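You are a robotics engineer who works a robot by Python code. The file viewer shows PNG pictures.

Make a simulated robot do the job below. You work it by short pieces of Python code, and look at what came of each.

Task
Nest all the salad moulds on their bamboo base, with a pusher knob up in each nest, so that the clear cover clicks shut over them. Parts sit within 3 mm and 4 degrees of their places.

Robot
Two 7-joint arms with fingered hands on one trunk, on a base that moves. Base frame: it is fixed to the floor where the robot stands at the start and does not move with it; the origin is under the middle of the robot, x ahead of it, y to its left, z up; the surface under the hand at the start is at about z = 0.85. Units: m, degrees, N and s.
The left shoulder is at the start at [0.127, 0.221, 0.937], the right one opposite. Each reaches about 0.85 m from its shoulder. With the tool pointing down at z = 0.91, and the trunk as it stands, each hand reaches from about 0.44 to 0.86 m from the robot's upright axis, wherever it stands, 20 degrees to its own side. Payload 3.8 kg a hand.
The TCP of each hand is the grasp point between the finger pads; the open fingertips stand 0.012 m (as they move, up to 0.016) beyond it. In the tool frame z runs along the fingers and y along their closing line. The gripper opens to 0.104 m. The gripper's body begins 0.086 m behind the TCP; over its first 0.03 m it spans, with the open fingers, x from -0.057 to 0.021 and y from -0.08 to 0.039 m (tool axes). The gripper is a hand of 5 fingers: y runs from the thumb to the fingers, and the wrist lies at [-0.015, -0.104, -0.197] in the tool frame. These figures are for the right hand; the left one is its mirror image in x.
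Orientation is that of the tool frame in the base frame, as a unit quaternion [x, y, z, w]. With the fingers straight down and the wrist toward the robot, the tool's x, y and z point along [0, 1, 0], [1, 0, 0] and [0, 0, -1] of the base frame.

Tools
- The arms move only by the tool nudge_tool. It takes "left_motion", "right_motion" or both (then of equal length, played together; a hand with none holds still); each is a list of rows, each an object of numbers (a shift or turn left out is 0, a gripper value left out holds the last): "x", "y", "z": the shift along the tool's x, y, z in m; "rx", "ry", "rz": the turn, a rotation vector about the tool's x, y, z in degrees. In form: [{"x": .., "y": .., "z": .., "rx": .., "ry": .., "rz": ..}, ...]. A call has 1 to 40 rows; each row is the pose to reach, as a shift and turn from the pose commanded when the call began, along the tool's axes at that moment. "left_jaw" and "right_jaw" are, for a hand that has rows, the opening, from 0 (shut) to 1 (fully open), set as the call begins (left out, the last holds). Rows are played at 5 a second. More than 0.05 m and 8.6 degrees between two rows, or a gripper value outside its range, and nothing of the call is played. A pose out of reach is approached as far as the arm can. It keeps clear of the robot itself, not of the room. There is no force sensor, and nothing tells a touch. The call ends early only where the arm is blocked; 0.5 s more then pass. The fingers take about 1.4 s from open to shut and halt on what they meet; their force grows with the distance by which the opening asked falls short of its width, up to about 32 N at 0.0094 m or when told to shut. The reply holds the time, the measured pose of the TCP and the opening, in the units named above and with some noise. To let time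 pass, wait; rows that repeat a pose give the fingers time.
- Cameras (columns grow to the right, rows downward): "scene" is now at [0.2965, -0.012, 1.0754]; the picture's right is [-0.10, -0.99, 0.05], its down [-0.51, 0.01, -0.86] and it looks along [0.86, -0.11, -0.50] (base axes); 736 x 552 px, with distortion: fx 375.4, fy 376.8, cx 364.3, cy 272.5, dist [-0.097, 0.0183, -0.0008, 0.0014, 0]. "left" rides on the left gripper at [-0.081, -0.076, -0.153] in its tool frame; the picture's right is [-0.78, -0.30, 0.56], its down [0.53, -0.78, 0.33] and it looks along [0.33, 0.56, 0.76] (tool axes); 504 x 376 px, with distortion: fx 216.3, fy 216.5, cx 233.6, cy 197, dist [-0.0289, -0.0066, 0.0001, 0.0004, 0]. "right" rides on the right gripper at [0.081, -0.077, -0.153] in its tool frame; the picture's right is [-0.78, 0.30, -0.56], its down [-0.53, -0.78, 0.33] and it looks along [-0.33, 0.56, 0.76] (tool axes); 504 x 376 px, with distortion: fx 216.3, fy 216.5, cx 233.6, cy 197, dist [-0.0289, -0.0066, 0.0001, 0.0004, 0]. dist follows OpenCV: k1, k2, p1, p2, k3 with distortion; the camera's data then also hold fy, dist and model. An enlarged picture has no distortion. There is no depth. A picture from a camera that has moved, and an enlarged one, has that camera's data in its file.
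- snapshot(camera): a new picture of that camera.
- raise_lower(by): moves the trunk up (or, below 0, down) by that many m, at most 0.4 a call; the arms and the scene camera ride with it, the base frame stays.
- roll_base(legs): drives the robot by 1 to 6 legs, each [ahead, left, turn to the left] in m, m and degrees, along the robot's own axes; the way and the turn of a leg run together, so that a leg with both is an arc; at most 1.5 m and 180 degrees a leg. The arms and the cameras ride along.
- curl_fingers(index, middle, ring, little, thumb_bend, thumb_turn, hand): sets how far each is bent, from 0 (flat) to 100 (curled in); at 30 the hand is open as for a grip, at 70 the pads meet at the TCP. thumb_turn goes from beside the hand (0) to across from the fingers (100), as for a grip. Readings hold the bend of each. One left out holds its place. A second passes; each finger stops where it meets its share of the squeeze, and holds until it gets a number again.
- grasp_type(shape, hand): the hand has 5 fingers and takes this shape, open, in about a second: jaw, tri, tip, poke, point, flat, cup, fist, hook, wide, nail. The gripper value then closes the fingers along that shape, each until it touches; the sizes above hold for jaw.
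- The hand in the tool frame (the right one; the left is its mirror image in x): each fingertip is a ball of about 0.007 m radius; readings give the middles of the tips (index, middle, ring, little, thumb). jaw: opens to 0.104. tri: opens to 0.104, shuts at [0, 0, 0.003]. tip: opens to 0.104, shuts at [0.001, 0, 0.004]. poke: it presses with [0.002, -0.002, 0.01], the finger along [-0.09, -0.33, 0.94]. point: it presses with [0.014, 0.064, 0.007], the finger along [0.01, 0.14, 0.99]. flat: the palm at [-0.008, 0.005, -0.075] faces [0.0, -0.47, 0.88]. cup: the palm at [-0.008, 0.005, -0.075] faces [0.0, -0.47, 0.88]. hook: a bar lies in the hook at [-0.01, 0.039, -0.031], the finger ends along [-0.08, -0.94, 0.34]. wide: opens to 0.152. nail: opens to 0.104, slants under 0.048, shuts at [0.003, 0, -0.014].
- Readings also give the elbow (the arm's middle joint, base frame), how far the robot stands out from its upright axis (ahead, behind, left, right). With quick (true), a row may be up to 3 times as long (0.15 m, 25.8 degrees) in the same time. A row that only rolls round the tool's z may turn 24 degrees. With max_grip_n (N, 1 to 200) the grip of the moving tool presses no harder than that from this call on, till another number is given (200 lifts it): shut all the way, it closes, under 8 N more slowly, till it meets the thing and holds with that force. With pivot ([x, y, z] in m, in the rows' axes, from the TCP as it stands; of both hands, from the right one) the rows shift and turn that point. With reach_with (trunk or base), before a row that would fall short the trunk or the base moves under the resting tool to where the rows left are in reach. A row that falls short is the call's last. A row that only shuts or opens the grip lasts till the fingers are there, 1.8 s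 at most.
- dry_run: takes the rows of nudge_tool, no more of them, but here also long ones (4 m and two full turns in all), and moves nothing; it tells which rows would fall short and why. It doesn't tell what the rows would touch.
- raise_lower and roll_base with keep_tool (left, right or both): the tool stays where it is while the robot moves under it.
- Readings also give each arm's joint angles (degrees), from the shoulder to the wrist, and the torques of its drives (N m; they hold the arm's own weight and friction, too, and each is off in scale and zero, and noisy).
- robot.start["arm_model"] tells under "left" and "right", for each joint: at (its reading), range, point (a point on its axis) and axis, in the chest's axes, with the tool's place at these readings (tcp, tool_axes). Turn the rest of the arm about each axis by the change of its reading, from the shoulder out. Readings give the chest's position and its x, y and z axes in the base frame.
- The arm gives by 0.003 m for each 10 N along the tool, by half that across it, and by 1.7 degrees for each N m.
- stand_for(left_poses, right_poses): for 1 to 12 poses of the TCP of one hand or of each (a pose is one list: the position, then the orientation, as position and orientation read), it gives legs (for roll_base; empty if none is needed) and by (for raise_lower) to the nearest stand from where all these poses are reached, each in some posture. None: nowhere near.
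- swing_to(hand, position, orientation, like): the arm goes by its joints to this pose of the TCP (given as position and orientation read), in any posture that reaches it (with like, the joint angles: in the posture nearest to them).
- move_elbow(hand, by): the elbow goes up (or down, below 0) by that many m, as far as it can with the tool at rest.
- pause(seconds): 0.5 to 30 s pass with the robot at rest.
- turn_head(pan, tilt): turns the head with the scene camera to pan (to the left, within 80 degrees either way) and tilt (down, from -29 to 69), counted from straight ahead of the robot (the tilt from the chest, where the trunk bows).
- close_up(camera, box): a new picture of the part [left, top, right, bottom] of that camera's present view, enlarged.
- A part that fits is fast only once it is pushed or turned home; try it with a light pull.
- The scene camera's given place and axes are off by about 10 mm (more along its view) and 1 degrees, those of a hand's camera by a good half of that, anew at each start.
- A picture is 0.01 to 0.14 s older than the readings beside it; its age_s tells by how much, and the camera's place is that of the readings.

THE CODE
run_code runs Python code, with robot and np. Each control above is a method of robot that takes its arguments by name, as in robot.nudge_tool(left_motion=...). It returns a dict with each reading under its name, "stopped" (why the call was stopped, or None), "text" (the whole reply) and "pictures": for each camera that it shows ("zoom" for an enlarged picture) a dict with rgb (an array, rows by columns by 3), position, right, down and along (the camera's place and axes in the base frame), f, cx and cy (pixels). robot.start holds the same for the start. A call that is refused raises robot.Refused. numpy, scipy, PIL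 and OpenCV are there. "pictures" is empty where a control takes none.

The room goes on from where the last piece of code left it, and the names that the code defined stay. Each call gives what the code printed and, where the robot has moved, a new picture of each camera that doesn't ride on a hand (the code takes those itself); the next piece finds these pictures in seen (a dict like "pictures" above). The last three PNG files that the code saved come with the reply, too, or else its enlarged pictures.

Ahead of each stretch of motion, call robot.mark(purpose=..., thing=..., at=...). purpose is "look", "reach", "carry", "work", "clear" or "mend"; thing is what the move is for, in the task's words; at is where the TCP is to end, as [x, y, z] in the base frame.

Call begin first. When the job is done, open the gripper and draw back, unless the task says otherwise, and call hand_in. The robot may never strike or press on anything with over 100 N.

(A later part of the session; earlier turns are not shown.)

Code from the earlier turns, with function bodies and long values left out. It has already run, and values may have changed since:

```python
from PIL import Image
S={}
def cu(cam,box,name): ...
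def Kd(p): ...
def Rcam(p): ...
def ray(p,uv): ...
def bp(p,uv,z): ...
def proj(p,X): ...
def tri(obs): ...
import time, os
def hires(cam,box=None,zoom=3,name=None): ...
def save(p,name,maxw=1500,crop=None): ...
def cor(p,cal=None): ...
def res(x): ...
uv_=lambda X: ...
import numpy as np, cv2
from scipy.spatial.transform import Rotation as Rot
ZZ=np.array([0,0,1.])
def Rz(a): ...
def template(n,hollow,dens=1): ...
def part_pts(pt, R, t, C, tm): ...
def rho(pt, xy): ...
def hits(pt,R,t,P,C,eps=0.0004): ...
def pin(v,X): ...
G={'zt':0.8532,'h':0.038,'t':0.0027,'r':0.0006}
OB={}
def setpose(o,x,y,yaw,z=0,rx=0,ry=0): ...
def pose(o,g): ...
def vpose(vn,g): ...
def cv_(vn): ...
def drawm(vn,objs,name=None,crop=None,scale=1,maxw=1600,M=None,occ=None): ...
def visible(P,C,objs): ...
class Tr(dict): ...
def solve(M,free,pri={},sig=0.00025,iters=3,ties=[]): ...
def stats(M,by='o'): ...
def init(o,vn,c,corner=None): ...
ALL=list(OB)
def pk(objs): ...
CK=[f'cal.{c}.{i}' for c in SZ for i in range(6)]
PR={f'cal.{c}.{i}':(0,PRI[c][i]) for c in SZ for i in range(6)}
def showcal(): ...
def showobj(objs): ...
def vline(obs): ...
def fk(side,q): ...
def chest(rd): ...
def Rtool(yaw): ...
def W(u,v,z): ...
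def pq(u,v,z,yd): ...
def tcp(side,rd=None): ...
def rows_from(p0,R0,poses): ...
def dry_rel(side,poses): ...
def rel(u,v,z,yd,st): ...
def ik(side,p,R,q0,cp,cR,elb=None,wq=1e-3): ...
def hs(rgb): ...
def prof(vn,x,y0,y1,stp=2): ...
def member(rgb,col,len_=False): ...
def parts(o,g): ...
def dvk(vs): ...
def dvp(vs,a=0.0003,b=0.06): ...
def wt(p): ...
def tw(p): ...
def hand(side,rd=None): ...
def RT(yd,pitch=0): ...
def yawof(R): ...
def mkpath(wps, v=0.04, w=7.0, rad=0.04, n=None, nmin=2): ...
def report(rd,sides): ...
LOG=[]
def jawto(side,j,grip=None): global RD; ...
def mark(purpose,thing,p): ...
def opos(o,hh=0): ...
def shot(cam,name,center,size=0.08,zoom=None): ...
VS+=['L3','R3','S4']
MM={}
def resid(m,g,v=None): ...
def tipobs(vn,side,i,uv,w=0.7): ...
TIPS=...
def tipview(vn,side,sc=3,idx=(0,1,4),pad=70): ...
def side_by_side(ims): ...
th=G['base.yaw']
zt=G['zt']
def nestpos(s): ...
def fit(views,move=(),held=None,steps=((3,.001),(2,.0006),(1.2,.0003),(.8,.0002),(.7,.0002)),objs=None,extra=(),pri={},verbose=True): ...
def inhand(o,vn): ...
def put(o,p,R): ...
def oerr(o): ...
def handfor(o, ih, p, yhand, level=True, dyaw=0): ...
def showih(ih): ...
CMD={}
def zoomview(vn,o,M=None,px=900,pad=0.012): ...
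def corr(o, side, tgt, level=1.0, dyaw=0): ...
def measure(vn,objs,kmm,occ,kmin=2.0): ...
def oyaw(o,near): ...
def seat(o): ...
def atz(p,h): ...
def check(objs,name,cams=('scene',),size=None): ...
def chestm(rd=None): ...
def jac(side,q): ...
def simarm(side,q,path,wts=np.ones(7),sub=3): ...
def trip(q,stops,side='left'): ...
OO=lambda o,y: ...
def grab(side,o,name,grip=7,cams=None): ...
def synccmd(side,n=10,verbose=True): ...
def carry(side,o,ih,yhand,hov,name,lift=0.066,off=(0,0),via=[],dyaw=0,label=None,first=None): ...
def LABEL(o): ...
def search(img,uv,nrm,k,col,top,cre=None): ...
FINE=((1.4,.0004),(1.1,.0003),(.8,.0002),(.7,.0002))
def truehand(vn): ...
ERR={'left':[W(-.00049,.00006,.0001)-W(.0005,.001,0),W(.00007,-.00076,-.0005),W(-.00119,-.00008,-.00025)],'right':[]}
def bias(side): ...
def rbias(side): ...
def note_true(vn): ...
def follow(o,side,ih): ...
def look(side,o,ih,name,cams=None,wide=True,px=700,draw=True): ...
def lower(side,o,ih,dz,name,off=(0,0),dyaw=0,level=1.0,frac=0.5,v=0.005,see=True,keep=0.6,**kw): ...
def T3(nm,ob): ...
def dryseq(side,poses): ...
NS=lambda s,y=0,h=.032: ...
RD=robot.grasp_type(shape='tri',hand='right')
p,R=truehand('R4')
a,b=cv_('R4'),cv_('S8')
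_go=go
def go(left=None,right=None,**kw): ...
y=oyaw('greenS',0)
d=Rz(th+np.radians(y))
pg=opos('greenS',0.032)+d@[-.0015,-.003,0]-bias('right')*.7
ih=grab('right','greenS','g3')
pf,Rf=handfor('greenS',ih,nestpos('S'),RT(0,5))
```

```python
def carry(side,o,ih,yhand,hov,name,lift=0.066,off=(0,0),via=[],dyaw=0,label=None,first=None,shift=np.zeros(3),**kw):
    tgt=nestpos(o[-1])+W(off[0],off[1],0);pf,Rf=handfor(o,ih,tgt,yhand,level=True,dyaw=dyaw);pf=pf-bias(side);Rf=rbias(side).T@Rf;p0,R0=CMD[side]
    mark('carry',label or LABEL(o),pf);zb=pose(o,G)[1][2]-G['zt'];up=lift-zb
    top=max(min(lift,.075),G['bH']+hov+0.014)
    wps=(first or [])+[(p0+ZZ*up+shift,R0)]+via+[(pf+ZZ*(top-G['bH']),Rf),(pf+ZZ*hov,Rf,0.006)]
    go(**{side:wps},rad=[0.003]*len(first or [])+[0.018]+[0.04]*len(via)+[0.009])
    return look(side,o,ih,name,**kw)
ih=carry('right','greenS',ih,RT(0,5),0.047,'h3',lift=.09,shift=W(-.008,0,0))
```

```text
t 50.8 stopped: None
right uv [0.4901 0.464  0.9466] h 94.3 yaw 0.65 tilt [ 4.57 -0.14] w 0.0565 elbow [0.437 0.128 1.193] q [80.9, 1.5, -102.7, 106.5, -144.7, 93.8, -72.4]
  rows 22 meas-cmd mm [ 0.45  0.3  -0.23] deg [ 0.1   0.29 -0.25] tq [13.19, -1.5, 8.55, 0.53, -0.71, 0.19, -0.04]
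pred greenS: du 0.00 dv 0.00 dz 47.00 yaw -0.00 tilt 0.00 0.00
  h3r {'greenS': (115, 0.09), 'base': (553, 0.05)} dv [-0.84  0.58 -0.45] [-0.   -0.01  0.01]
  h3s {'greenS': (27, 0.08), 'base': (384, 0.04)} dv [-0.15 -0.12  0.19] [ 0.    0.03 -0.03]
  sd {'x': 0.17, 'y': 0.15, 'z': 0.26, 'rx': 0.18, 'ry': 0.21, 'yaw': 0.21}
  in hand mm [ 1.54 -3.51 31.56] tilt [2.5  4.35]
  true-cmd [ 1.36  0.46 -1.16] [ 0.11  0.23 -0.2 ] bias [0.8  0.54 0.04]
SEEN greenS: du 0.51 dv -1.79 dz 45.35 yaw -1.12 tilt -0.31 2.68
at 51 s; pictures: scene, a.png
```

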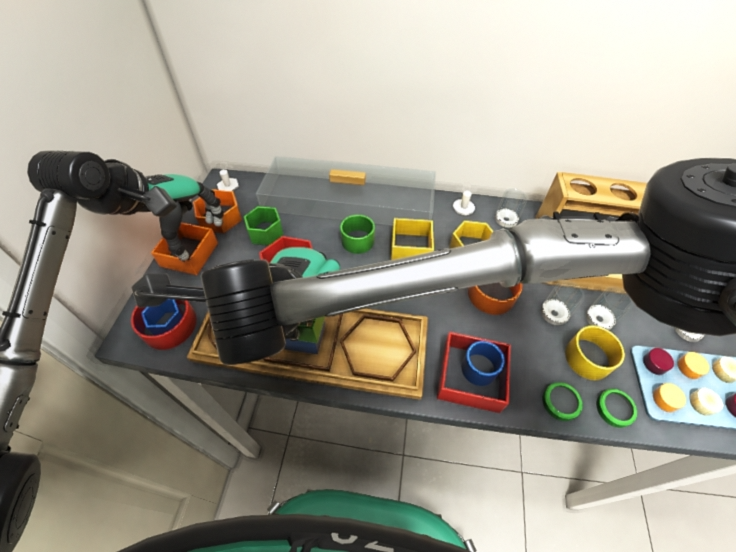

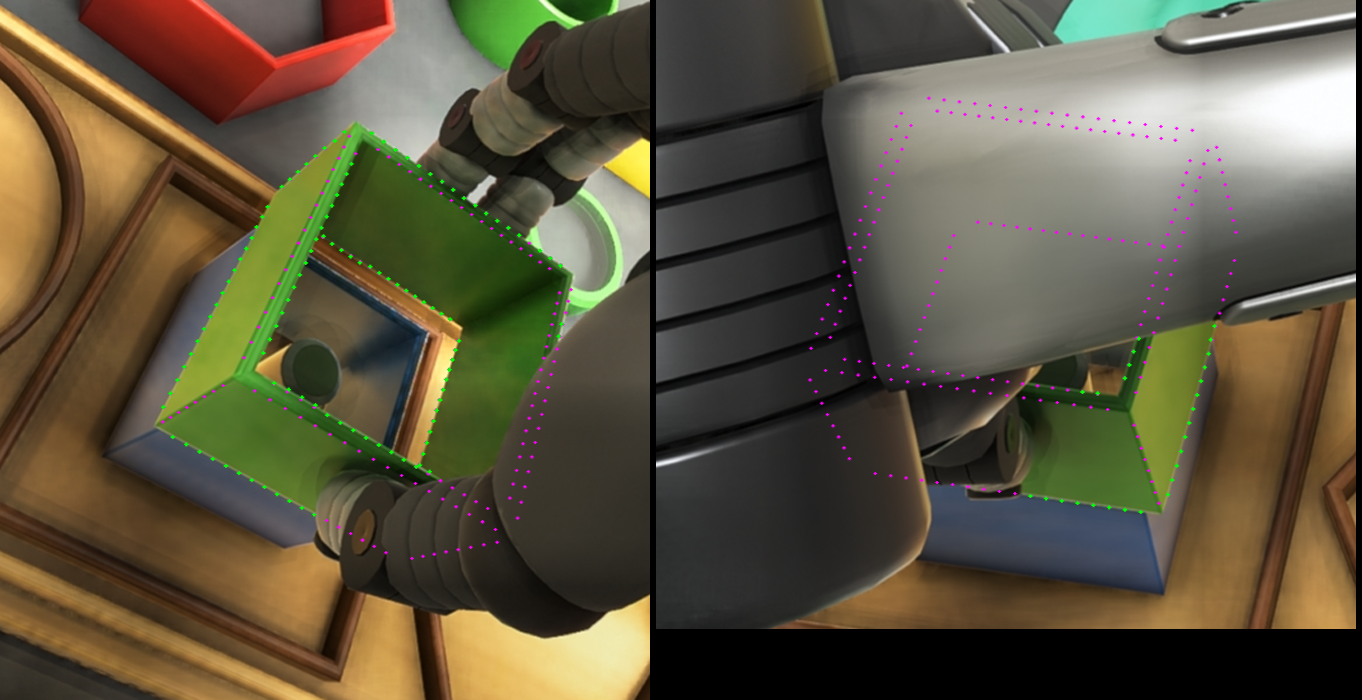

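```python
def lower(side,o,ih,dz,name,off=(0,0),dyaw=0,level=1.0,by=None,v=0.007,see=True,keep=0.6,**kw):
    # by: height of the bottom above the floor at which the correction is complete
    p,R=corr(o,side,nestpos(o[-1])+W(off[0],off[1],dz),level=level,dyaw=dyaw);p0=CMD[side][0]
    p=p+(1-keep)*(ERR[side][-1]-bias(side));now=pose(o,G)[1][2]-nestpos('S')[2]
    by=(now+dz)/2 if by is None else by
    go(**{side:[(p+ZZ*(by-dz),R,0.002),(p,R,v)]},w=2,rad=0.001)
    if see: return look(side,o,ih,name,wide=False,**kw)
    follow(o,side,ih);print('pred',oerr(o));return ih
ih=lower('right','greenS',ih,0.010,'i3',off=(0,.0003),dyaw=.3,by=.0425,level=1.1)
```

```text
t 52.8 stopped: None
right uv [0.4883 0.4653 0.9101] h 57.8 yaw 2.10 tilt [4.56 2.65] w 0.0564 elbow [0.431 0.122 1.179] q [78.2, 2.8, -106.8, 105.7, -149.7, 87.9, -69.8]
  rows 9 meas-cmd mm [-1.37  1.24 -0.76] deg [-0.18 -0.11  0.  ] tq [12.19, -2.04, 8.29, 1.2, -0.87, 0.04, 0.02]
pred greenS: du -0.18 dv 0.24 dz 10.69 yaw 0.54 tilt -0.22 -0.23
  i3r {'greenS': (91, 0.04), 'base': (463, 0.05)} dv [ 0.72 -0.22  0.69] [ 0.03  0.08 -0.01]
  i3s {'greenS': (10, 0.02), 'base': (262, 0.03)} dv [ 0.09 -0.03  0.02] [ 0.02  0.01 -0.01]
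  sd {'x': 0.22, 'y': 0.19, 'z': 0.33, 'rx': 0.22, 'ry': 0.26, 'yaw': 0.22}
  in hand mm [ 1.06 -3.9  31.44] tilt [2.63 5.08]
  true-cmd [ 0.13  1.13 -1.  ] [-0.12 -0.15 -0.  ] bias [ 0.63  0.69 -0.22]
SEEN greenS: du -1.16 dv 0.21 dz 9.71 yaw 1.27 tilt 0.38 0.13
at 53 s; pictures: scene, a.png
```

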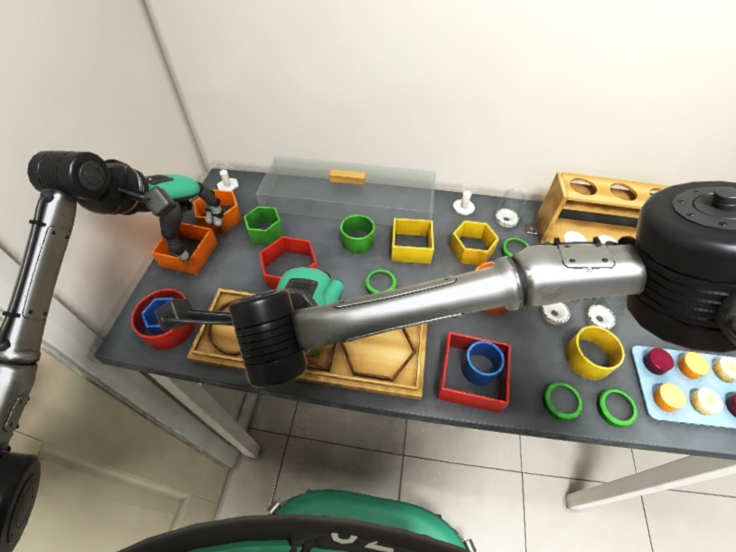

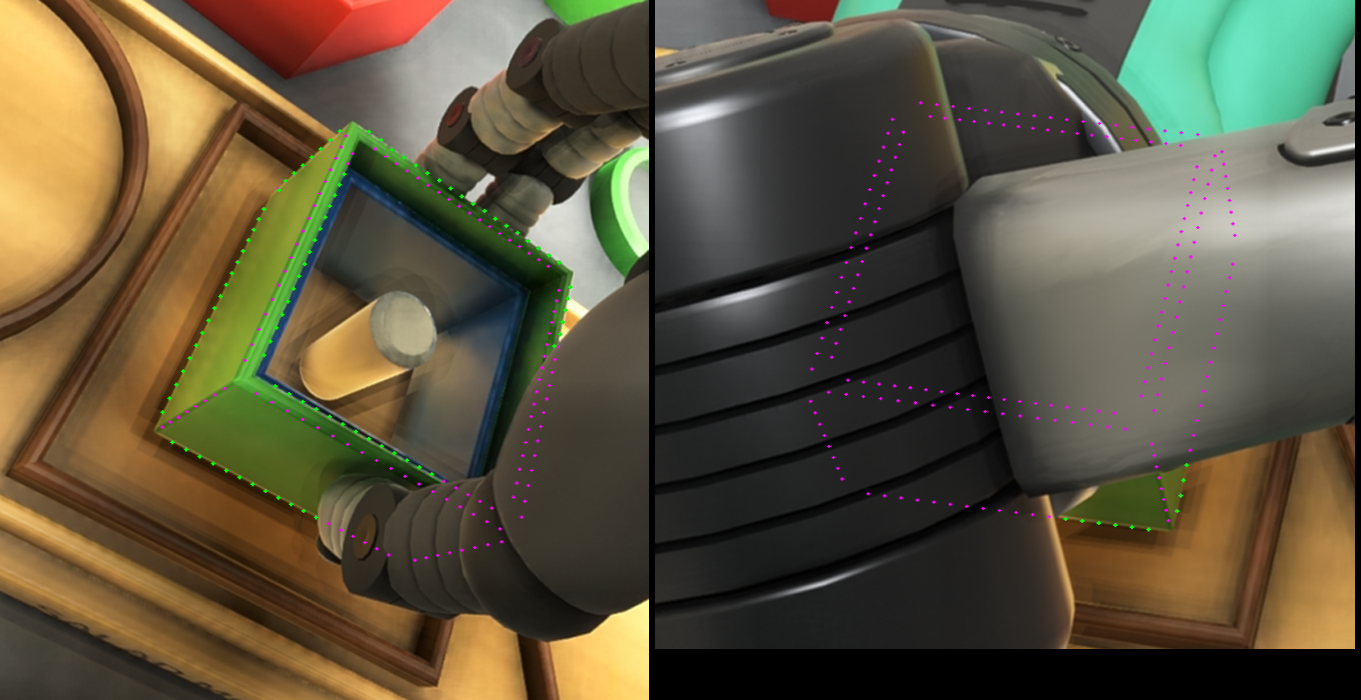

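```python
ih=lower('right','greenS',ih,0.0,'j3',off=(0.0001,.0002),dyaw=.4,level=.5,keep=.9,v=.004)
```

```text
t 54.1 stopped: None
right uv [0.4914 0.4635 0.9007] h 48.4 yaw 0.96 tilt [4.52 2.51] w 0.0563 elbow [0.43  0.125 1.174] q [77.5, 2.5, -107.5, 104.4, -150.2, 87.7, -69.0]
  rows 5 meas-cmd mm [ 0.71 -0.58 -0.38] deg [-0.29  0.17 -0.27] tq [12.49, -0.79, 8.14, 0.78, -0.91, 0.15, 0.06]
pred greenS: du 0.48 dv -0.12 dz 0.71 yaw 0.44 tilt 0.29 -0.08
  j3r {'greenS': (77, 0.04), 'base': (431, 0.05)} dv [ 0.98 -0.19  0.15] [0.04 0.08 0.06]
  j3s {'base': (270, 0.04)} dv [ 0.06  0.02 -0.  ] [0.02 0.02 0.  ]
  sd {'x': 0.41, 'y': 0.38, 'z': 0.53, 'rx': 0.28, 'ry': 0.36, 'yaw': 0.27}
  in hand mm [ 1.06 -3.19 32.03] tilt [2.59 4.74]
  true-cmd [1.09 0.06 0.39] [-0.26  0.06 -0.17] bias [ 0.73  0.56 -0.1 ]
SEEN greenS: du 1.64 dv -0.86 dz 0.77 yaw -0.10 tilt 0.06 0.15
at 54 s; pictures: scene, a.png
```

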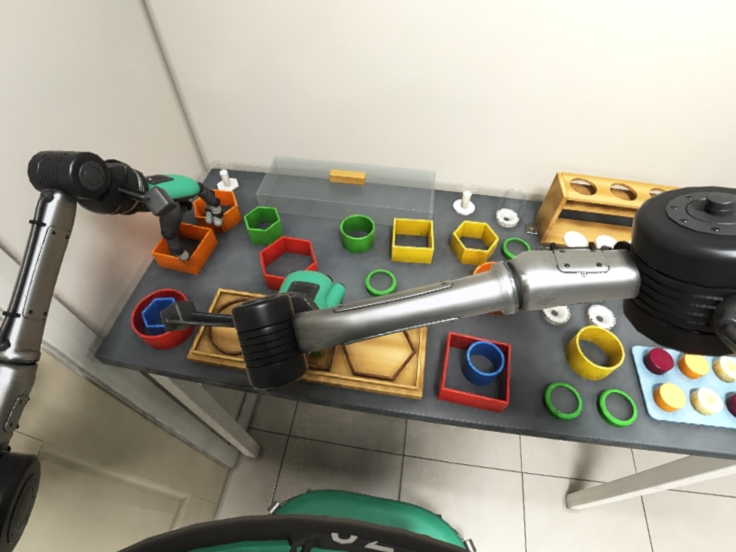

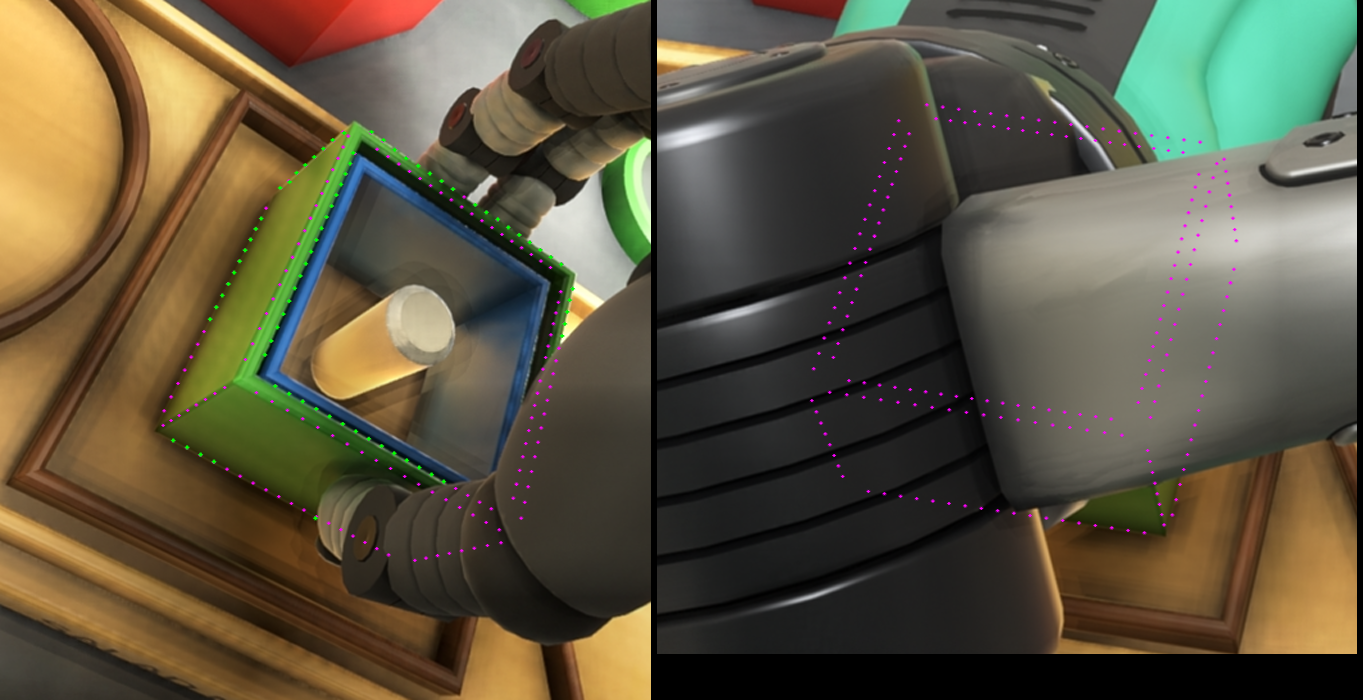

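```python
def refit(vs,o,inner,draw=True,zprior=0.0005):
    M=fit(vs,move=inner,held=o,steps=FINE,pri={o+'.z':(G['bH'],zprior),o+'.rx':(0,.006),o+'.ry':(0,.006)})
    for k in inner+[o]: print(oerr(k))
    return M
M=refit(['j3r','j3s'],'greenS',['blueS'])
def slide(side,o,ih,name,gain=0.7,off=(0,0),dyaw=0,dz=0,see=True):
    R_,t=pose(o,G);tgt=nestpos(o[-1])+W(off[0],off[1],0);tg=t+(tgt-t)*gain;tg[2]=t[2]+dz
    p,R=corr(o,side,tg,level=0,dyaw=dyaw);go(**{side:[(p,R,.001)]},w=1)
    if see: return look(side,o,ih,name,wide=False)
ih=slide('right','greenS',ih,'k3',gain=.65,dyaw=.1)
M=refit(['k3r','k3s'],'greenS',['blueS'])
```

```text
j3r {'greenS': (77, 0.05), 'blueS': (65, 0.08), 'base': (427, 0.04)} dv [ 1.09 -0.18  0.16] [0.04 0.06 0.07]
  j3s {'base': (270, 0.04)} dv [ 0.06  0.02 -0.  ] [0.02 0.02 0.  ]
  sd {'x': 0.29, 'y': 0.27, 'z': 0.38, 'rx': 0.21, 'ry': 0.25, 'yaw': 0.27}
blueS: du 0.41 dv 0.00 dz 0.00 yaw 0.03 tilt 0.00 0.00
greenS: du 2.03 dv -0.98 dz 0.27 yaw 0.01 tilt -0.09 0.06
t 54.9 stopped: None
right uv [0.4908 0.4641 0.9008] h 48.5 yaw 0.96 tilt [4.52 2.51] w 0.0563 elbow [0.429 0.125 1.175] q [77.4, 2.3, -107.7, 104.4, -150.3, 87.8, -68.8]
  rows 2 meas-cmd mm [ 1.36 -0.63 -0.28] deg [-0.29  0.17 -0.36] tq [12.52, -0.95, 8.06, 1.43, -0.9, 0.12, -0.03]
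pred greenS: du -0.01 dv 0.41 dz 0.30 yaw 0.16 tilt -0.03 -0.08
  k3r {'greenS': (53, 0.07), 'base': (437, 0.05)} dv [ 0.43 -0.18  1.75] [0.   0.1  0.13]
  k3s {'greenS': (3, 0.03), 'base': (275, 0.04)} dv [ 0.04  0.01 -0.01] [ 0.02  0.01 -0.  ]
  sd {'x': 0.42, 'y': 0.34, 'z': 0.47, 'rx': 0.37, 'ry': 0.42, 'yaw': 0.37}
  in hand mm [ 1.43 -3.4  31.71] tilt [2.09 4.79]
  true-cmd [ 1.29 -0.15 -0.44] [-0.2   0.04 -0.25] bias [ 0.82  0.44 -0.15]
SEEN greenS: du 0.29 dv -0.05 dz 0.27 yaw -0.02 tilt 0.10 -0.43
  k3r {'greenS': (56, 0.07), 'blueS': (64, 0.08), 'base': (437, 0.05)} dv [ 0.5  -0.27  1.75] [-0.02  0.08  0.12]
  k3s {'greenS': (3, 0.13), 'base': (277, 0.04)} dv [ 0.06  0.02 -0.02] [ 0.02  0.01 -0.  ]
  sd {'x': 0.26, 'y': 0.25, 'z': 0.32, 'rx': 0.25, 'ry': 0.25, 'yaw': 0.34}
blueS: du 0.57 dv -0.07 dz 0.00 yaw -0.01 tilt 0.00 0.00
greenS: du 0.46 dv -0.30 dz 0.07 yaw -0.22 tilt 0.05 -0.11
at 55 s; pictures: scene, a.png
```

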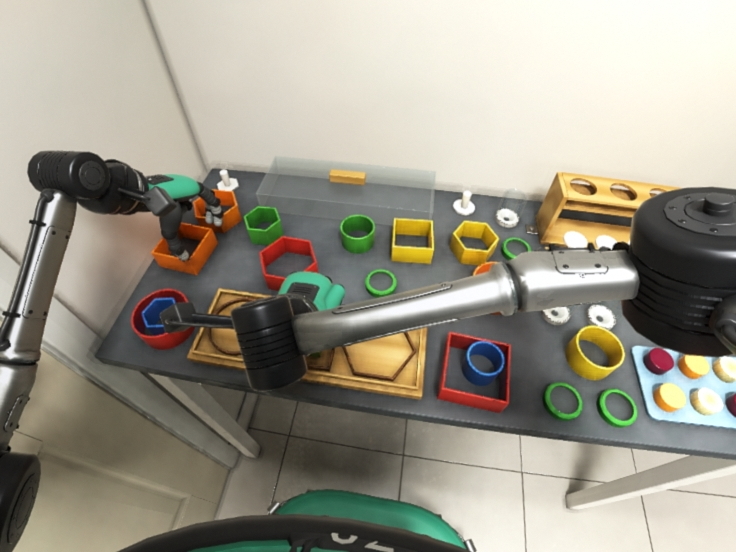

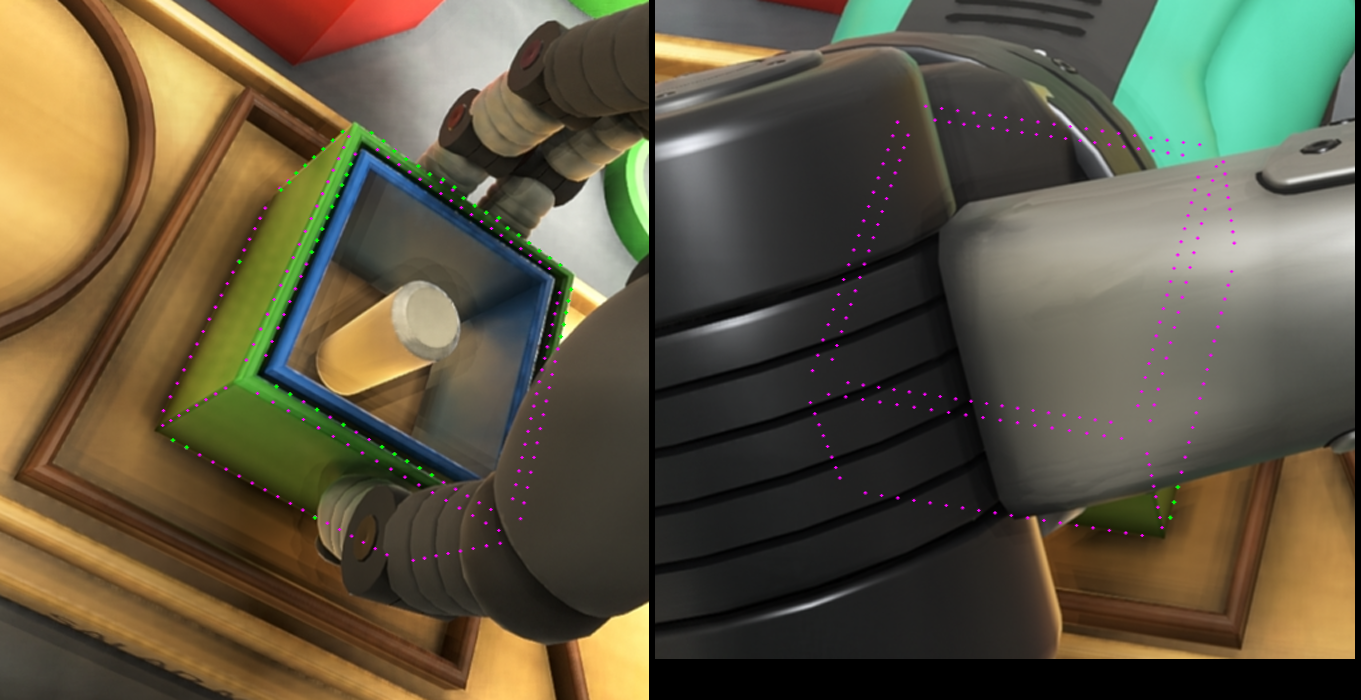

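```python
def _go(left=None,right=None,jaw={},grip=None,dry=False,quiet=False,hold=0,wait=0,**kw):
    global RD
    D={k:x for k,x in dict(left=left,right=right).items() if x is not None};paths={}
    for s,wp in D.items(): paths[s]=mkpath([CMD[s]]+wp,**kw)
    if len(D)==2:
        N=max(len(x) for x in paths.values())
        for s,wp in D.items(): paths[s]=mkpath([CMD[s]]+wp,**(kw|{'n':N}))
    args={s+'_motion':rows_from(*CMD[s],[CMD[s]]*wait+paths[s]+paths[s][-1:]*hold) for s in D}
    r=robot.dry_run(**args);bad='fall short' in r['text']
    if bad or dry:
        print({s:len(paths[s]) for s in D},[l for l in r['text'].split('\n') if 'fingertips' not in l])
        if not dry: raise RuntimeError('not in reach')
    if dry: return paths
    for s,j in jaw.items(): args[s+'_jaw']=float(j)
    if grip: args['max_grip_n']=grip
    RD=robot.nudge_tool(**args);LOG.append(RD['text'])
    for s,wp in D.items(): CMD[s]=(np.array(wp[-1][0]),wp[-1][1])
    if not quiet:
        report(RD,D)
        for s,wp in D.items():
            p,R=hand(s);w=Rot.from_matrix(R@wp[-1][1].T).as_rotvec();print('  rows',len(paths[s]),'meas-cmd mm',(uv_(p-wp[-1][0])*1000).round(2),'deg',np.degrees(uv_(w)).round(2),'tq',RD[s+'_joint torques'])
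    if RD['stopped']: raise RuntimeError(RD['stopped'])
    return RD
def toward(side,o,y,h=0.032,over=0.078,rise=None,d=(0,0),pitch=0,via=[],vd=0.012):
    pg=opos(o,h)+Rz(th+np.radians(y))@[d[0],d[1],0]-bias(side);R=rbias(side).T@RT(y,pitch);p0,R0=CMD[side]
    return ([(atz(p0,rise),R0,.014)] if rise else [])+via+[(atz(pg,over),R),(pg,R,vd)]
seat('greenS');OB['blueS']='base'
mark('reach','yellow square salad mould',opos('yellowS',.032))
go(left=toward('left','yellowS',oyaw('yellowS',-90),over=.085),right=toward('right','redS',oyaw('redS',0),rise=.088),jaw={'left':.81,'right':1.0},wait=2,rad=.018)
M,vs=check(['greenS','blueS'],'c3')
shot('left','L8',opos('yellowS',0.02),[.08,.08,.025]);shot('right','R6',opos('redS',0.02),[.08,.08,.025])
_=save(side_by_side([zoomview(vs[0],'greenS',M,600),drawm('L8',ALL,scale=.7),drawm('R6',ALL,scale=.7)]),'a',2000)
```

```text
t 60.9 stopped: None
left uv [0.7037 0.3244 0.8845] h 32.2 yaw -85.72 tilt [-0.36  0.03] w 0.0847 elbow [0.404 0.544 1.103] q [55.4, 1.6, -34.1, 44.2, 61.0, -75.5, -66.8]
right uv [0.4683 0.2183 0.8836] h 31.3 yaw -5.30 tilt [ 0.09 -0.07] w 0.1032 elbow [ 0.35  -0.093  1.201] q [80.8, 49.1, -117.3, 134.8, -159.8, 79.4, -72.8]
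  rows 18 meas-cmd mm [-2.12 -0.9   0.05] deg [ 0.1   0.07 -0.11] tq [16.65, -1.93, 3.01, 6.68, 0.56, 0.43, 0.1]
  rows 18 meas-cmd mm [-1.83  1.02 -0.82] deg [-0.13 -0.11 -0.11] tq [10.08, 1.51, 6.22, 1.87, -0.71, 0.09, 0.01]
  c3s {'greenS': (115, 0.04), 'blueS': (78, 0.02), 'base': (627, 0.04)} dv [-0.04  0.3  -0.01] [ 0.05  0.03 -0.01]
greenS: du 0.29 dv -0.38 dz 0.00 yaw 0.08 tilt 0.00 0.00
blueS: du 0.31 dv 0.40 dz 0.00 yaw 0.14 tilt 0.00 0.00
at 61 s; pictures: scene, a.png
```

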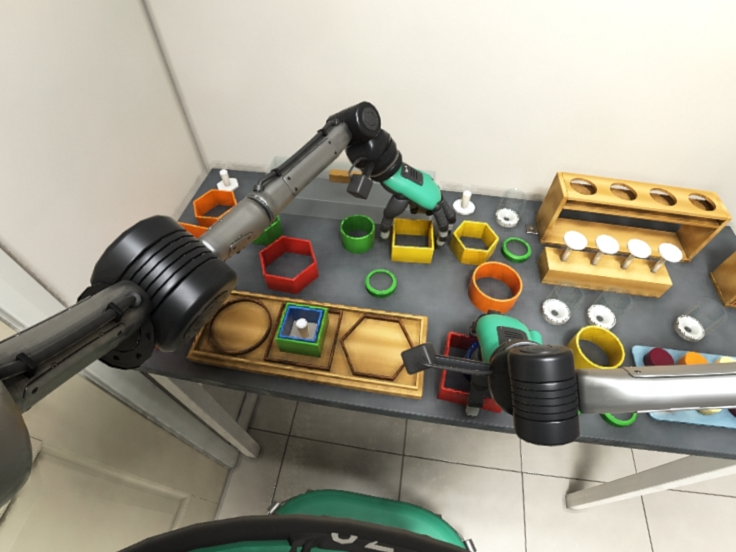

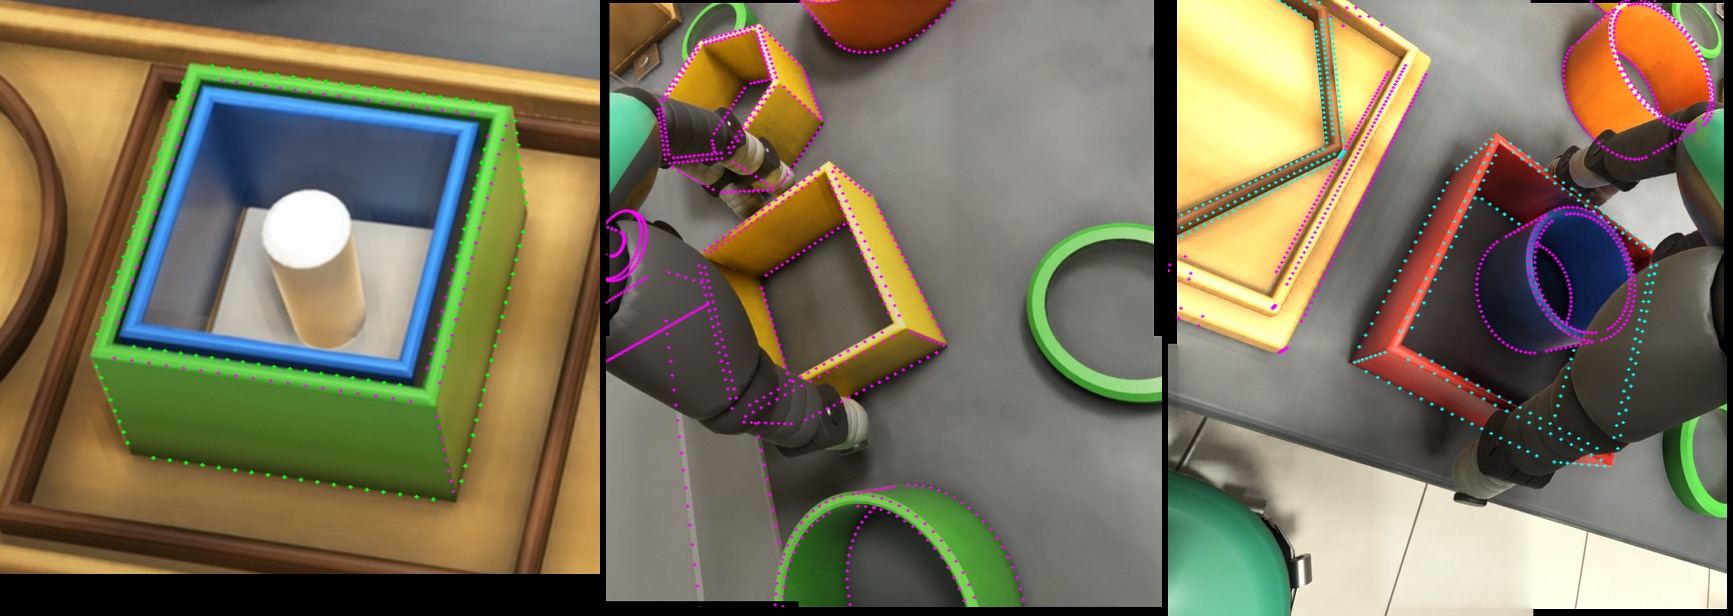

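```python
Gb=dict(G)
static=[o for o in ALL if OB[o]=='table']
newv=['L4','L5','L6','L7','h2l','i2l','j2l','R4','R5','h3r','i3r','j3r','L8','R6','c1s','c2s','c3s']
fit(['L8','R6','L7','R5'],steps=((3,.001),(2,.0006))+FINE,objs=static,verbose=False)
M=[m for v in VS for m in MM[v] if m['o'] in static]+sum([measure(v,static,.8,ALL) for v in newv],[])
av=VS+newv
pr=PR|dvp([v for v in av if S[v]['cam']=='scene'],.0003,.04)|dvp([v for v in av if S[v]['cam']!='scene'],.0006,.08)
for k in dvk(av): G.setdefault(k,0.)
t0=time.time();sd=solve(M+TIPS,pk(static)+CK+['zt']+dvk(av)+['bH'],pr,.0002,3);print(time.time()-t0)
showcal();print(G['zt'],Gb['zt'],G['bH'],Gb['bH'],[(G[k]-Gb[k])*1000 for k in ['base.x','base.y','base.yaw']])
for v in av: print(v,np.array([G[f'dv.{v}.{i}']*1000 for i in range(3)]).round(2),np.degrees([G[f'dv.{v}.{i}'] for i in range(3,6)]).round(2),end=' | ')
```

```text
6.286545991897583
scene [12.5588 -1.2851  5.5566] [ 0.0358  0.3122 -0.1663] [0.403  0.4585 0.421 ]
left [ 0.1174  7.428  -7.0818] [ 0.1934 -0.3651  0.3603] [0.3449 0.4058 0.4816]
right [ 0.3981  1.2923 -2.9178] [ 0.0127  0.1619 -0.6519] [0.5293 0.3797 0.4165]
0.8516906721367875 0.852265897999237 0.01639450672873774 0.016316390148600892 [np.float64(-0.05655949167171492), np.float64(0.15707634474967924), np.float64(-1.252425475227581)]
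S1 [-0.08 -0.09 -0.15] [-0.05 -0.01  0.  ] | L0 [-0.7  -0.32  0.2 ] [ 0.09 -0.03  0.02] | R0 [-0.51  0.16 -0.11] [ 0.05 -0.02 -0.  ] | S2 [-0.04  0.08 -0.04] [-0.01 -0.02 -0.02] | L1 [0.69 0.13 0.87] [-0.08  0.04  0.05] | S3 [ 0.1  -0.05  0.15] [ 0. -0. -0.] | L2 [-0.19 -0.76 -0.36] [ 0.03 -0.03  0.01] | R2 [-0.16  0.07 -0.07] [-0.04 -0.01 -0.02] | L3 [0.9  0.72 0.21] [-0.05  0.03 -0.03] | R3 [-0.04  0.12 -0.26] [-0.04 -0.03 -0.01] | S4 [ 0.03 -0.05  0.07] [0.01 0.01 0.02] | L4 [-0.61 -0.2  -0.15] [ 0.01 -0.03  0.01] | L5 [ 0.61  0.35 -0.49] [-0.02  0.01  0.01] | L6 [0.3  0.42 0.28] [0.03 0.04 0.05] | L7 [-0.5   0.66  0.71] [-0.01 -0.02 -0.02] | h2l [-0.12 -0.13  0.04] [-0.03  0.01  0.02] | i2l [-0.95 -0.31 -0.08] [ 0.06 -0.01 -0.04] | j2l [ 0.03 -0.66 -1.12] [-0.02 -0.02 -0.02] | R4 [ 0.05 -0.26  0.09] [0.02 0.   0.01] | R5 [ 0.26 -0.25  0.29] [0.01 0.02 0.  ] | h3r [-1.16  0.43 -0.6 ] [-0.02 -0.02 -0.  ] | i3r [ 0.6  -0.39  0.53] [ 0.01  0.03 -0.02] | j3r [ 0.84 -0.36 -0.02] [0.02 0.04 0.05] | L8 [ 0.55  0.26 -0.17] [-0.   -0.   -0.05] | R6 [0.13 0.5  0.13] [-0.01 -0.01 -0.03] | c1s [-0.02  0.05  0.04] [ 0.01  0.   -0.  ] | c2s [ 0.01  0.05 -0.04] [0.01 0.01 0.  ] | c3s [ 0.03  0.01 -0.02] [0.01 0.01 0.  ] |
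at 61 s; pictures: none, as the robot has not moved
```

```python
zt=G['zt'];OB['pushS']='base'
M=fit(['c3s'],move=['greenS','blueS'],steps=FINE);print(oerr('greenS'),oerr('blueS'))
ih=grab('left','yellowS','g4');note_true('g4l')
for yy in (-90,0):
    pf,Rf=handfor('yellowS',ih,nestpos('S'),yy);p0,R0=CMD['left']
    wp=[(p0+ZZ*.066,R0),(pf+ZZ*.06,Rf),(pf,Rf)];go(left=wp,dry=True);o=simarm('left',RD['left_joint angles'],mkpath([CMD['left']]+wp));print(o[-1],max(a[1][1] for a in o))
```

```text
c3s {'greenS': (115, 0.04), 'blueS': (78, 0.02), 'base': (621, 0.04)} dv [-0.02  0.26  0.02] [0.04 0.02 0.  ]
greenS: du 0.29 dv -0.38 dz 0.00 yaw 0.08 tilt 0.00 0.00 blueS: du 0.31 dv 0.39 dz 0.00 yaw 0.14 tilt 0.00 0.00
t 62.2 stopped: None
left uv [0.704  0.3246 0.8846] h 32.9 yaw -85.61 tilt [-0.25  0.06] w 0.0662 elbow [0.404 0.544 1.103] q [55.4, 1.6, -34.1, 44.3, 61.0, -75.5, -66.8]
  tips [[-0.0095, 0.0374, 0.0034], [0.0088, 0.0374, 0.0046], [0.0001, -0.0435, 0.0027]] [46.0, 46.0, 96.0, 97.0, 43.0, 99.0]
  g4l {'yellowS': (99, 0.02), 'base': (3, 0.07)} dv [ 0.54  0.18 -0.23] [-0.01  0.   -0.06]
  g4s {'yellowS': (97, 0.11)} dv [-0.07  0.08 -0.05] [ 0.01  0.01 -0.03]
  sd {'x': 0.13, 'y': 0.18, 'z': 0.21, 'rx': 0.2, 'ry': 0.13, 'yaw': 0.17}
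  in hand mm [ 1.23 -3.06 32.51] tilt [-0.41 -0.03]
yellowS [0.7762 0.0351 0.8518] [0.7046 0.3275] 3.52
yellowS: du 215.17 dv -140.06 dz -16.31 yaw 3.59 tilt -0.02 -0.21
  true-cmd [-1.98 -1.13 -0.17] [0.27 0.1  0.01] bias [-1.13 -0.69 -0.18]
{'left': 12} ['every row is in reach']
(array([ 10.3721,  36.3483, -18.3276, 115.5249,  69.8116, -86.2051, -53.9207]), array([0.2204, 0.7199, 1.0231])) 0.7216843901520107
{'left': 19} ['every row is in reach']
(array([ -5.6029,  27.9802, -25.5411, 135.6681,  -0.9432, -84.7115,  38.9347]), array([0.1482, 0.6813, 0.9927])) 0.681254983599085
at 62 s; pictures: scene, a.png
```

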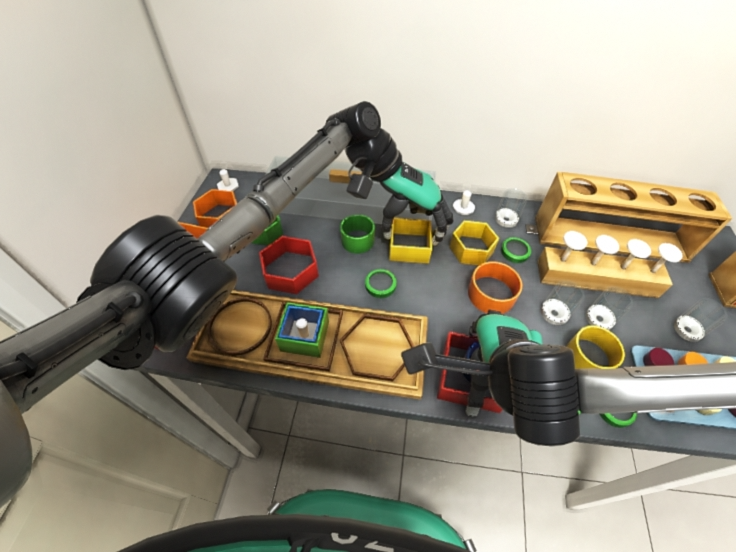

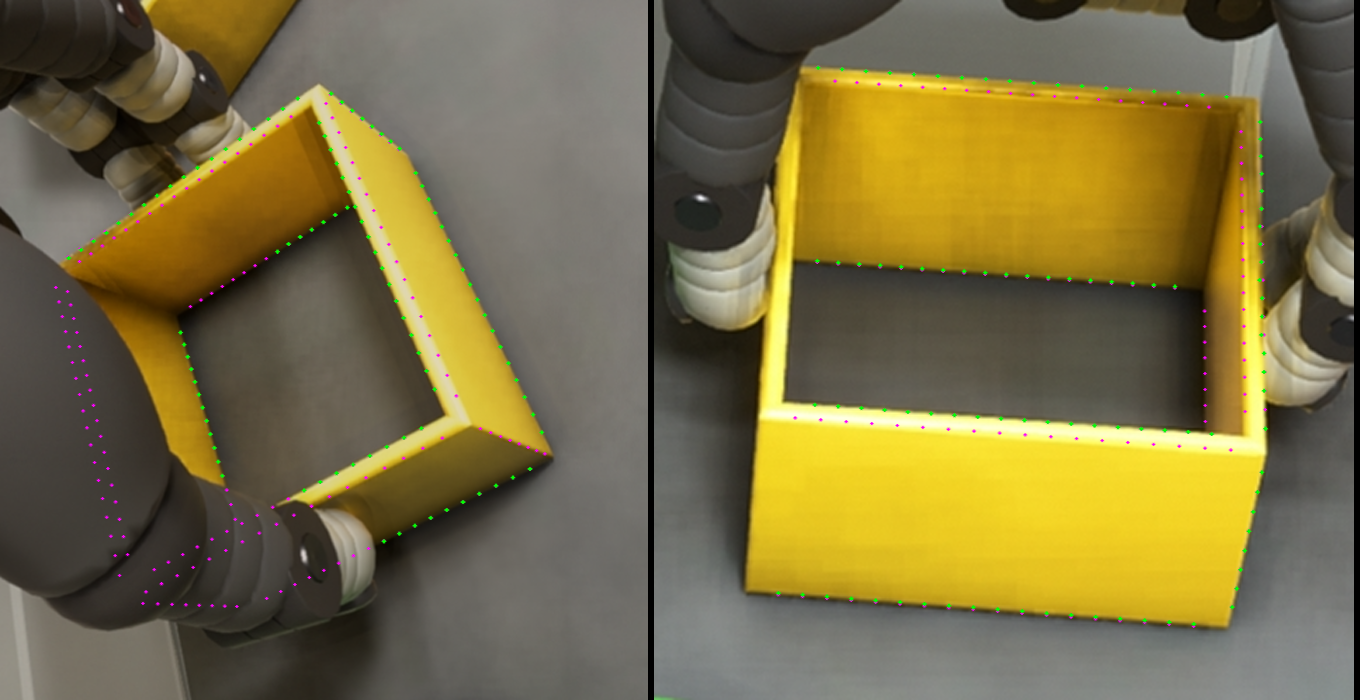

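```python
qa=[-11.8,13.7,-18.6,135.8,-6.7,-84.2,24.6]
o=simarm('left',qa,mkpath([(W(.492,.469,.90),RT(.8)),(W(.492,.469,.934),RT(.8)),(W(.60,.665,.937),RT(-12))]));print(o[-1],'actual [4.8,28.1,11.6,112.7,37,-80.9,-8.9]')
o=simarm('left',[4.8,28.1,11.6,112.7,37,-80.9,-8.9],mkpath([(W(.60,.665,.937),RT(-12)),(W(.705,.325,.937),RT(-86)),(W(.705,.325,.884),RT(-86))]));print(o[-1],RD['left_joint angles'])
cp,cR=chestm()
def swivel(side,q,dq):
    q=np.array(q,float);a0,B0,_=fk(side,q);out=[]
    for i in range(60):
        a,B,pt,J=jac(side,q);n=np.linalg.svd(J)[2][-1];n=n*np.sign(n[2])*dq
        q=q+n
        for k in range(2):
            a,B,pt,J=jac(side,q);q=q+np.linalg.pinv(J)@np.r_[a0-a,Rot.from_matrix(B0@B.T).as_rotvec()]
        out.append((q.copy(),uv_(cR@fk(side,q)[2][3]+cp)))
    return out
pf,Rf=handfor('yellowS',ih,nestpos('S'),-90);p0,R0=CMD['left'];path=mkpath([CMD['left'],(p0+ZZ*.066,R0),(pf+ZZ*.06,Rf),(pf,Rf)])
print(uv_(cR@fk('left',RD['left_joint angles'])[2][3]+cp))
for q,e in swivel('left',RD['left_joint angles'],1.0)[4:45:5]:
    o=simarm('left',q,path,sub=2);print(q.round(0),e,'->',o[-1][1],o[-1][0].round(0))
```

```text
(array([  4.7578,  28.2597,  11.5619, 112.7506,  36.8511, -81.0703,  -8.7114]), array([0.1983, 0.6982, 1.0047])) actual [4.8,28.1,11.6,112.7,37,-80.9,-8.9]
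(array([ 53.8459,  -0.4929, -27.8326,  44.4272,  55.2819, -77.4588, -68.7571]), array([0.4008, 0.535 , 1.0959])) [55.4, 1.6, -34.1, 44.3, 61.0, -75.5, -66.8]
[0.4046 0.5428 1.101 ]
[ 55.   0. -31.  44.  58. -77. -67.] [0.4028 0.5381 1.0986] -> [0.2154 0.7026 1.0107] [  9.  32. -15. 116.  67. -90. -55.]
[ 54.  -1. -27.  44.  55. -78. -68.] [0.401  0.5332 1.0964] -> [0.2111 0.6844 0.9997] [  8.  28. -12. 116.  64. -94. -57.]
[ 53.  -2. -24.  44.  51. -79. -69.] [0.3993 0.5282 1.0946] -> [0.2075 0.6657 0.9905] [  7.  23.  -9. 116.  61. -97. -59.]
[ 53.  -3. -21.  44.  48. -80. -70.] [0.3976 0.523  1.0931] -> [0.2048 0.6468 0.9829] [   6.   19.   -7.  116.   57. -101.  -61.]
[ 52.  -5. -18.  44.  45. -81. -71.] [0.3961 0.5178 1.0919] -> [0.2028 0.6278 0.977 ] [   6.   15.   -5.  116.   54. -104.  -63.]
[ 52.  -6. -14.  44.  42. -81. -72.] [0.3946 0.5124 1.0911] -> [0.2015 0.6089 0.9726] [   5.   11.   -2.  116.   51. -107.  -65.]
[ 52.  -8. -11.  44.  38. -82. -73.] [0.3932 0.507  1.0906] -> [0.2009 0.5902 0.9696] [   5.    7.   -0.  116.   47. -109.  -68.]
[ 51.  -9.  -8.  44.  35. -83. -74.] [0.3919 0.5015 1.0904] -> [0.2009 0.5719 0.9679] [   5.    3.    2.  116.   44. -112.  -70.]
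[ 51. -10.  -4.  44.  32. -84. -75.] [0.3907 0.4961 1.0906] -> [0.2014 0.5539 0.9675] [   5.   -1.    4.  116.   40. -114.  -73.]
at 62 s; pictures: none, as the robot has not moved
```

```python
mark('carry',LABEL('yellowS'),nestpos('S')+ZZ*.032)
RD=robot.move_elbow(hand='left',by=-0.007);report(RD,['left'])
ih=carry('left','yellowS',ih,0,0.047,'h4',lift=.068)
```

```text
t 62.9 stopped: None
left uv [0.704  0.3242 0.8848] h 33.1 yaw -85.72 tilt [-0.25  0.06] w 0.0652 elbow [0.406 0.541 1.096] q [54.8, 0.7, -31.4, 44.6, 58.5, -76.5, -67.2]
t 67.2 stopped: None
left uv [0.4942 0.4681 0.9445] h 92.8 yaw 0.58 tilt [ 0.19 -0.54] w 0.0652 elbow [0.176 0.687 0.992] q [0.2, 28.3, -24.9, 140.3, 3.3, -93.6, 38.6]
  rows 20 meas-cmd mm [ 0.52  0.81 -3.28] deg [ 0.04 -0.31 -0.35] tq [5.67, 1.87, 2.97, 6.18, -0.55, 0.82, 0.07]
pred yellowS: du 0.00 dv 0.00 dz 47.00 yaw 0.00 tilt 0.00 0.00
  h4l {'yellowS': (97, 0.07), 'base': (470, 0.04)} dv [-0.03 -0.28  0.65] [ 0.1  -0.06 -0.06]
  h4s {'yellowS': (87, 0.03), 'base': (511, 0.04)} dv [0.03 0.07 0.2 ] [0.02 0.   0.01]
  sd {'x': 0.24, 'y': 0.09, 'z': 0.36, 'rx': 0.16, 'ry': 0.16, 'yaw': 0.15}
  in hand mm [ 1.43 -3.23 32.52] tilt [-0.77  0.23]
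  true-cmd [ 0.32 -0.33 -1.56] [ 0.11 -0.23 -0.27] bias [-0.89 -0.63 -0.41]
SEEN yellowS: du 1.36 dv 0.54 dz 45.60 yaw -0.08 tilt 0.13 -0.29
at 67 s; pictures: scene, a.png
```

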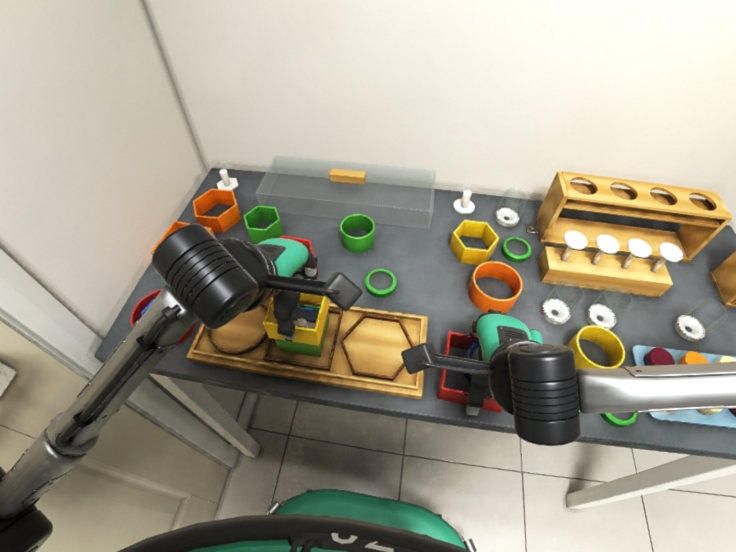

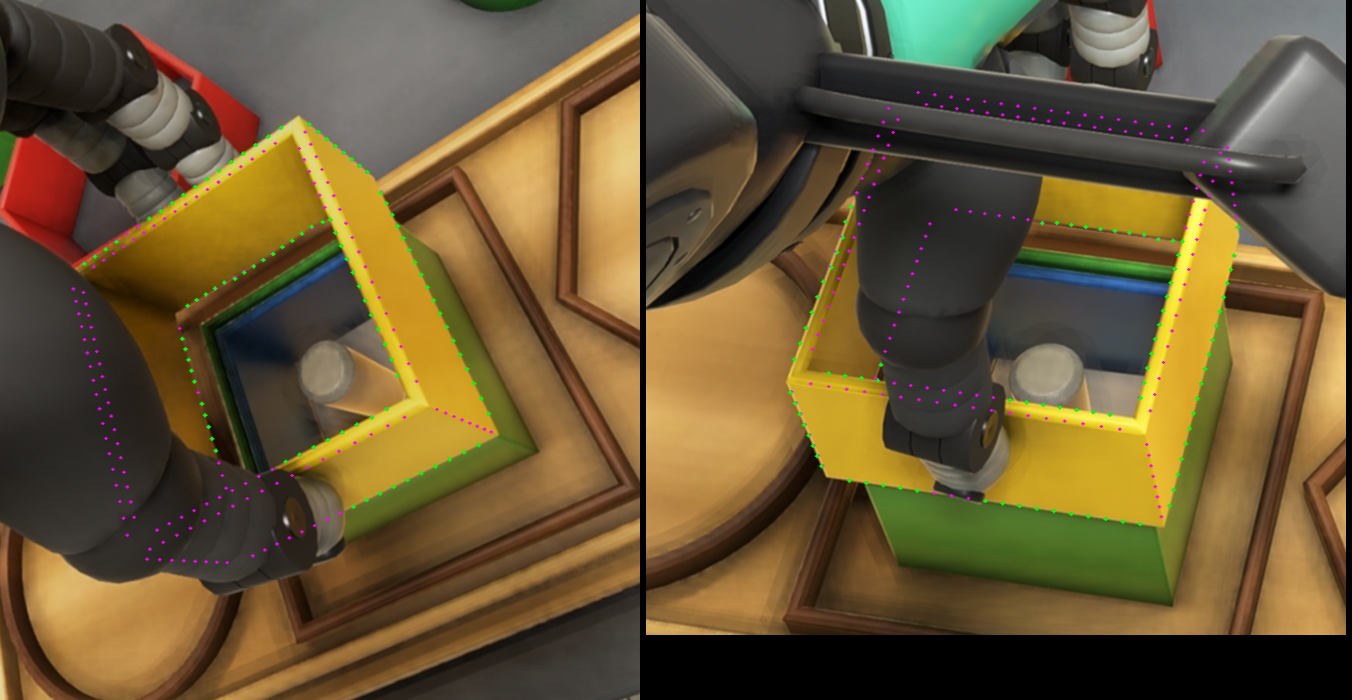

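```python
ih=lower('left','yellowS',ih,0.0002,'i4',off=(.0001,-.0001),by=.043,keep=.25,level=.7,v=.008)
M=refit(['i4l','i4s'],'yellowS',['greenS','blueS'])
```

```text
t 69.1 stopped: None
left uv [0.4937 0.4668 0.901 ] h 49.3 yaw 0.58 tilt [ 0.19 -0.54] w 0.0651 elbow [0.154 0.688 0.994] q [-4.7, 29.5, -26.3, 135.9, -0.1, -84.7, 40.3]
  rows 8 meas-cmd mm [ 0.37 -0.21 -0.52] deg [ 0.25 -0.22 -0.43] tq [5.18, 1.48, 2.43, 6.02, -0.51, 0.77, 0.06]
pred yellowS: du -0.26 dv -0.15 dz 0.49 yaw 0.10 tilt 0.13 -0.13
  i4l {'yellowS': (74, 0.04), 'base': (400, 0.03)} dv [0.34 0.55 0.29] [-0.04 -0.01 -0.07]
  i4s {'yellowS': (78, 0.09), 'base': (323, 0.06)} dv [-0.06 -0.01  0.01] [0.01 0.01 0.01]
  sd {'x': 0.31, 'y': 0.11, 'z': 0.43, 'rx': 0.2, 'ry': 0.22, 'yaw': 0.16}
  in hand mm [ 1.37 -3.21 32.47] tilt [-0.46  0.26]
  true-cmd [-0.25 -0.38 -0.45] [ 0.33 -0.2  -0.35] bias [-0.77 -0.54 -0.5 ]
SEEN yellowS: du 0.45 dv 0.15 dz 0.50 yaw -0.10 tilt 0.10 0.01
  i4l {'yellowS': (76, 0.04), 'greenS': (43, 0.08), 'blueS': (43, 0.06), 'base': (404, 0.03)} dv [0.33 0.47 0.3 ] [-0.05 -0.01 -0.07]
  i4s {'yellowS': (78, 0.08), 'greenS': (37, 0.12), 'blueS': (30, 0.05), 'base': (319, 0.07)} dv [-0.04 -0.05  0.02] [0.01 0.01 0.03]
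  sd {'x': 0.23, 'y': 0.1, 'z': 0.32, 'rx': 0.17, 'ry': 0.18, 'yaw': 0.16}
greenS: du 0.39 dv -0.40 dz 0.00 yaw -0.20 tilt 0.00 0.00
blueS: du 0.45 dv 0.33 dz 0.00 yaw -0.01 tilt 0.00 0.00
yellowS: du 0.63 dv 0.20 dz 0.26 yaw -0.13 tilt 0.03 0.02
at 69 s; pictures: scene, a.png
```

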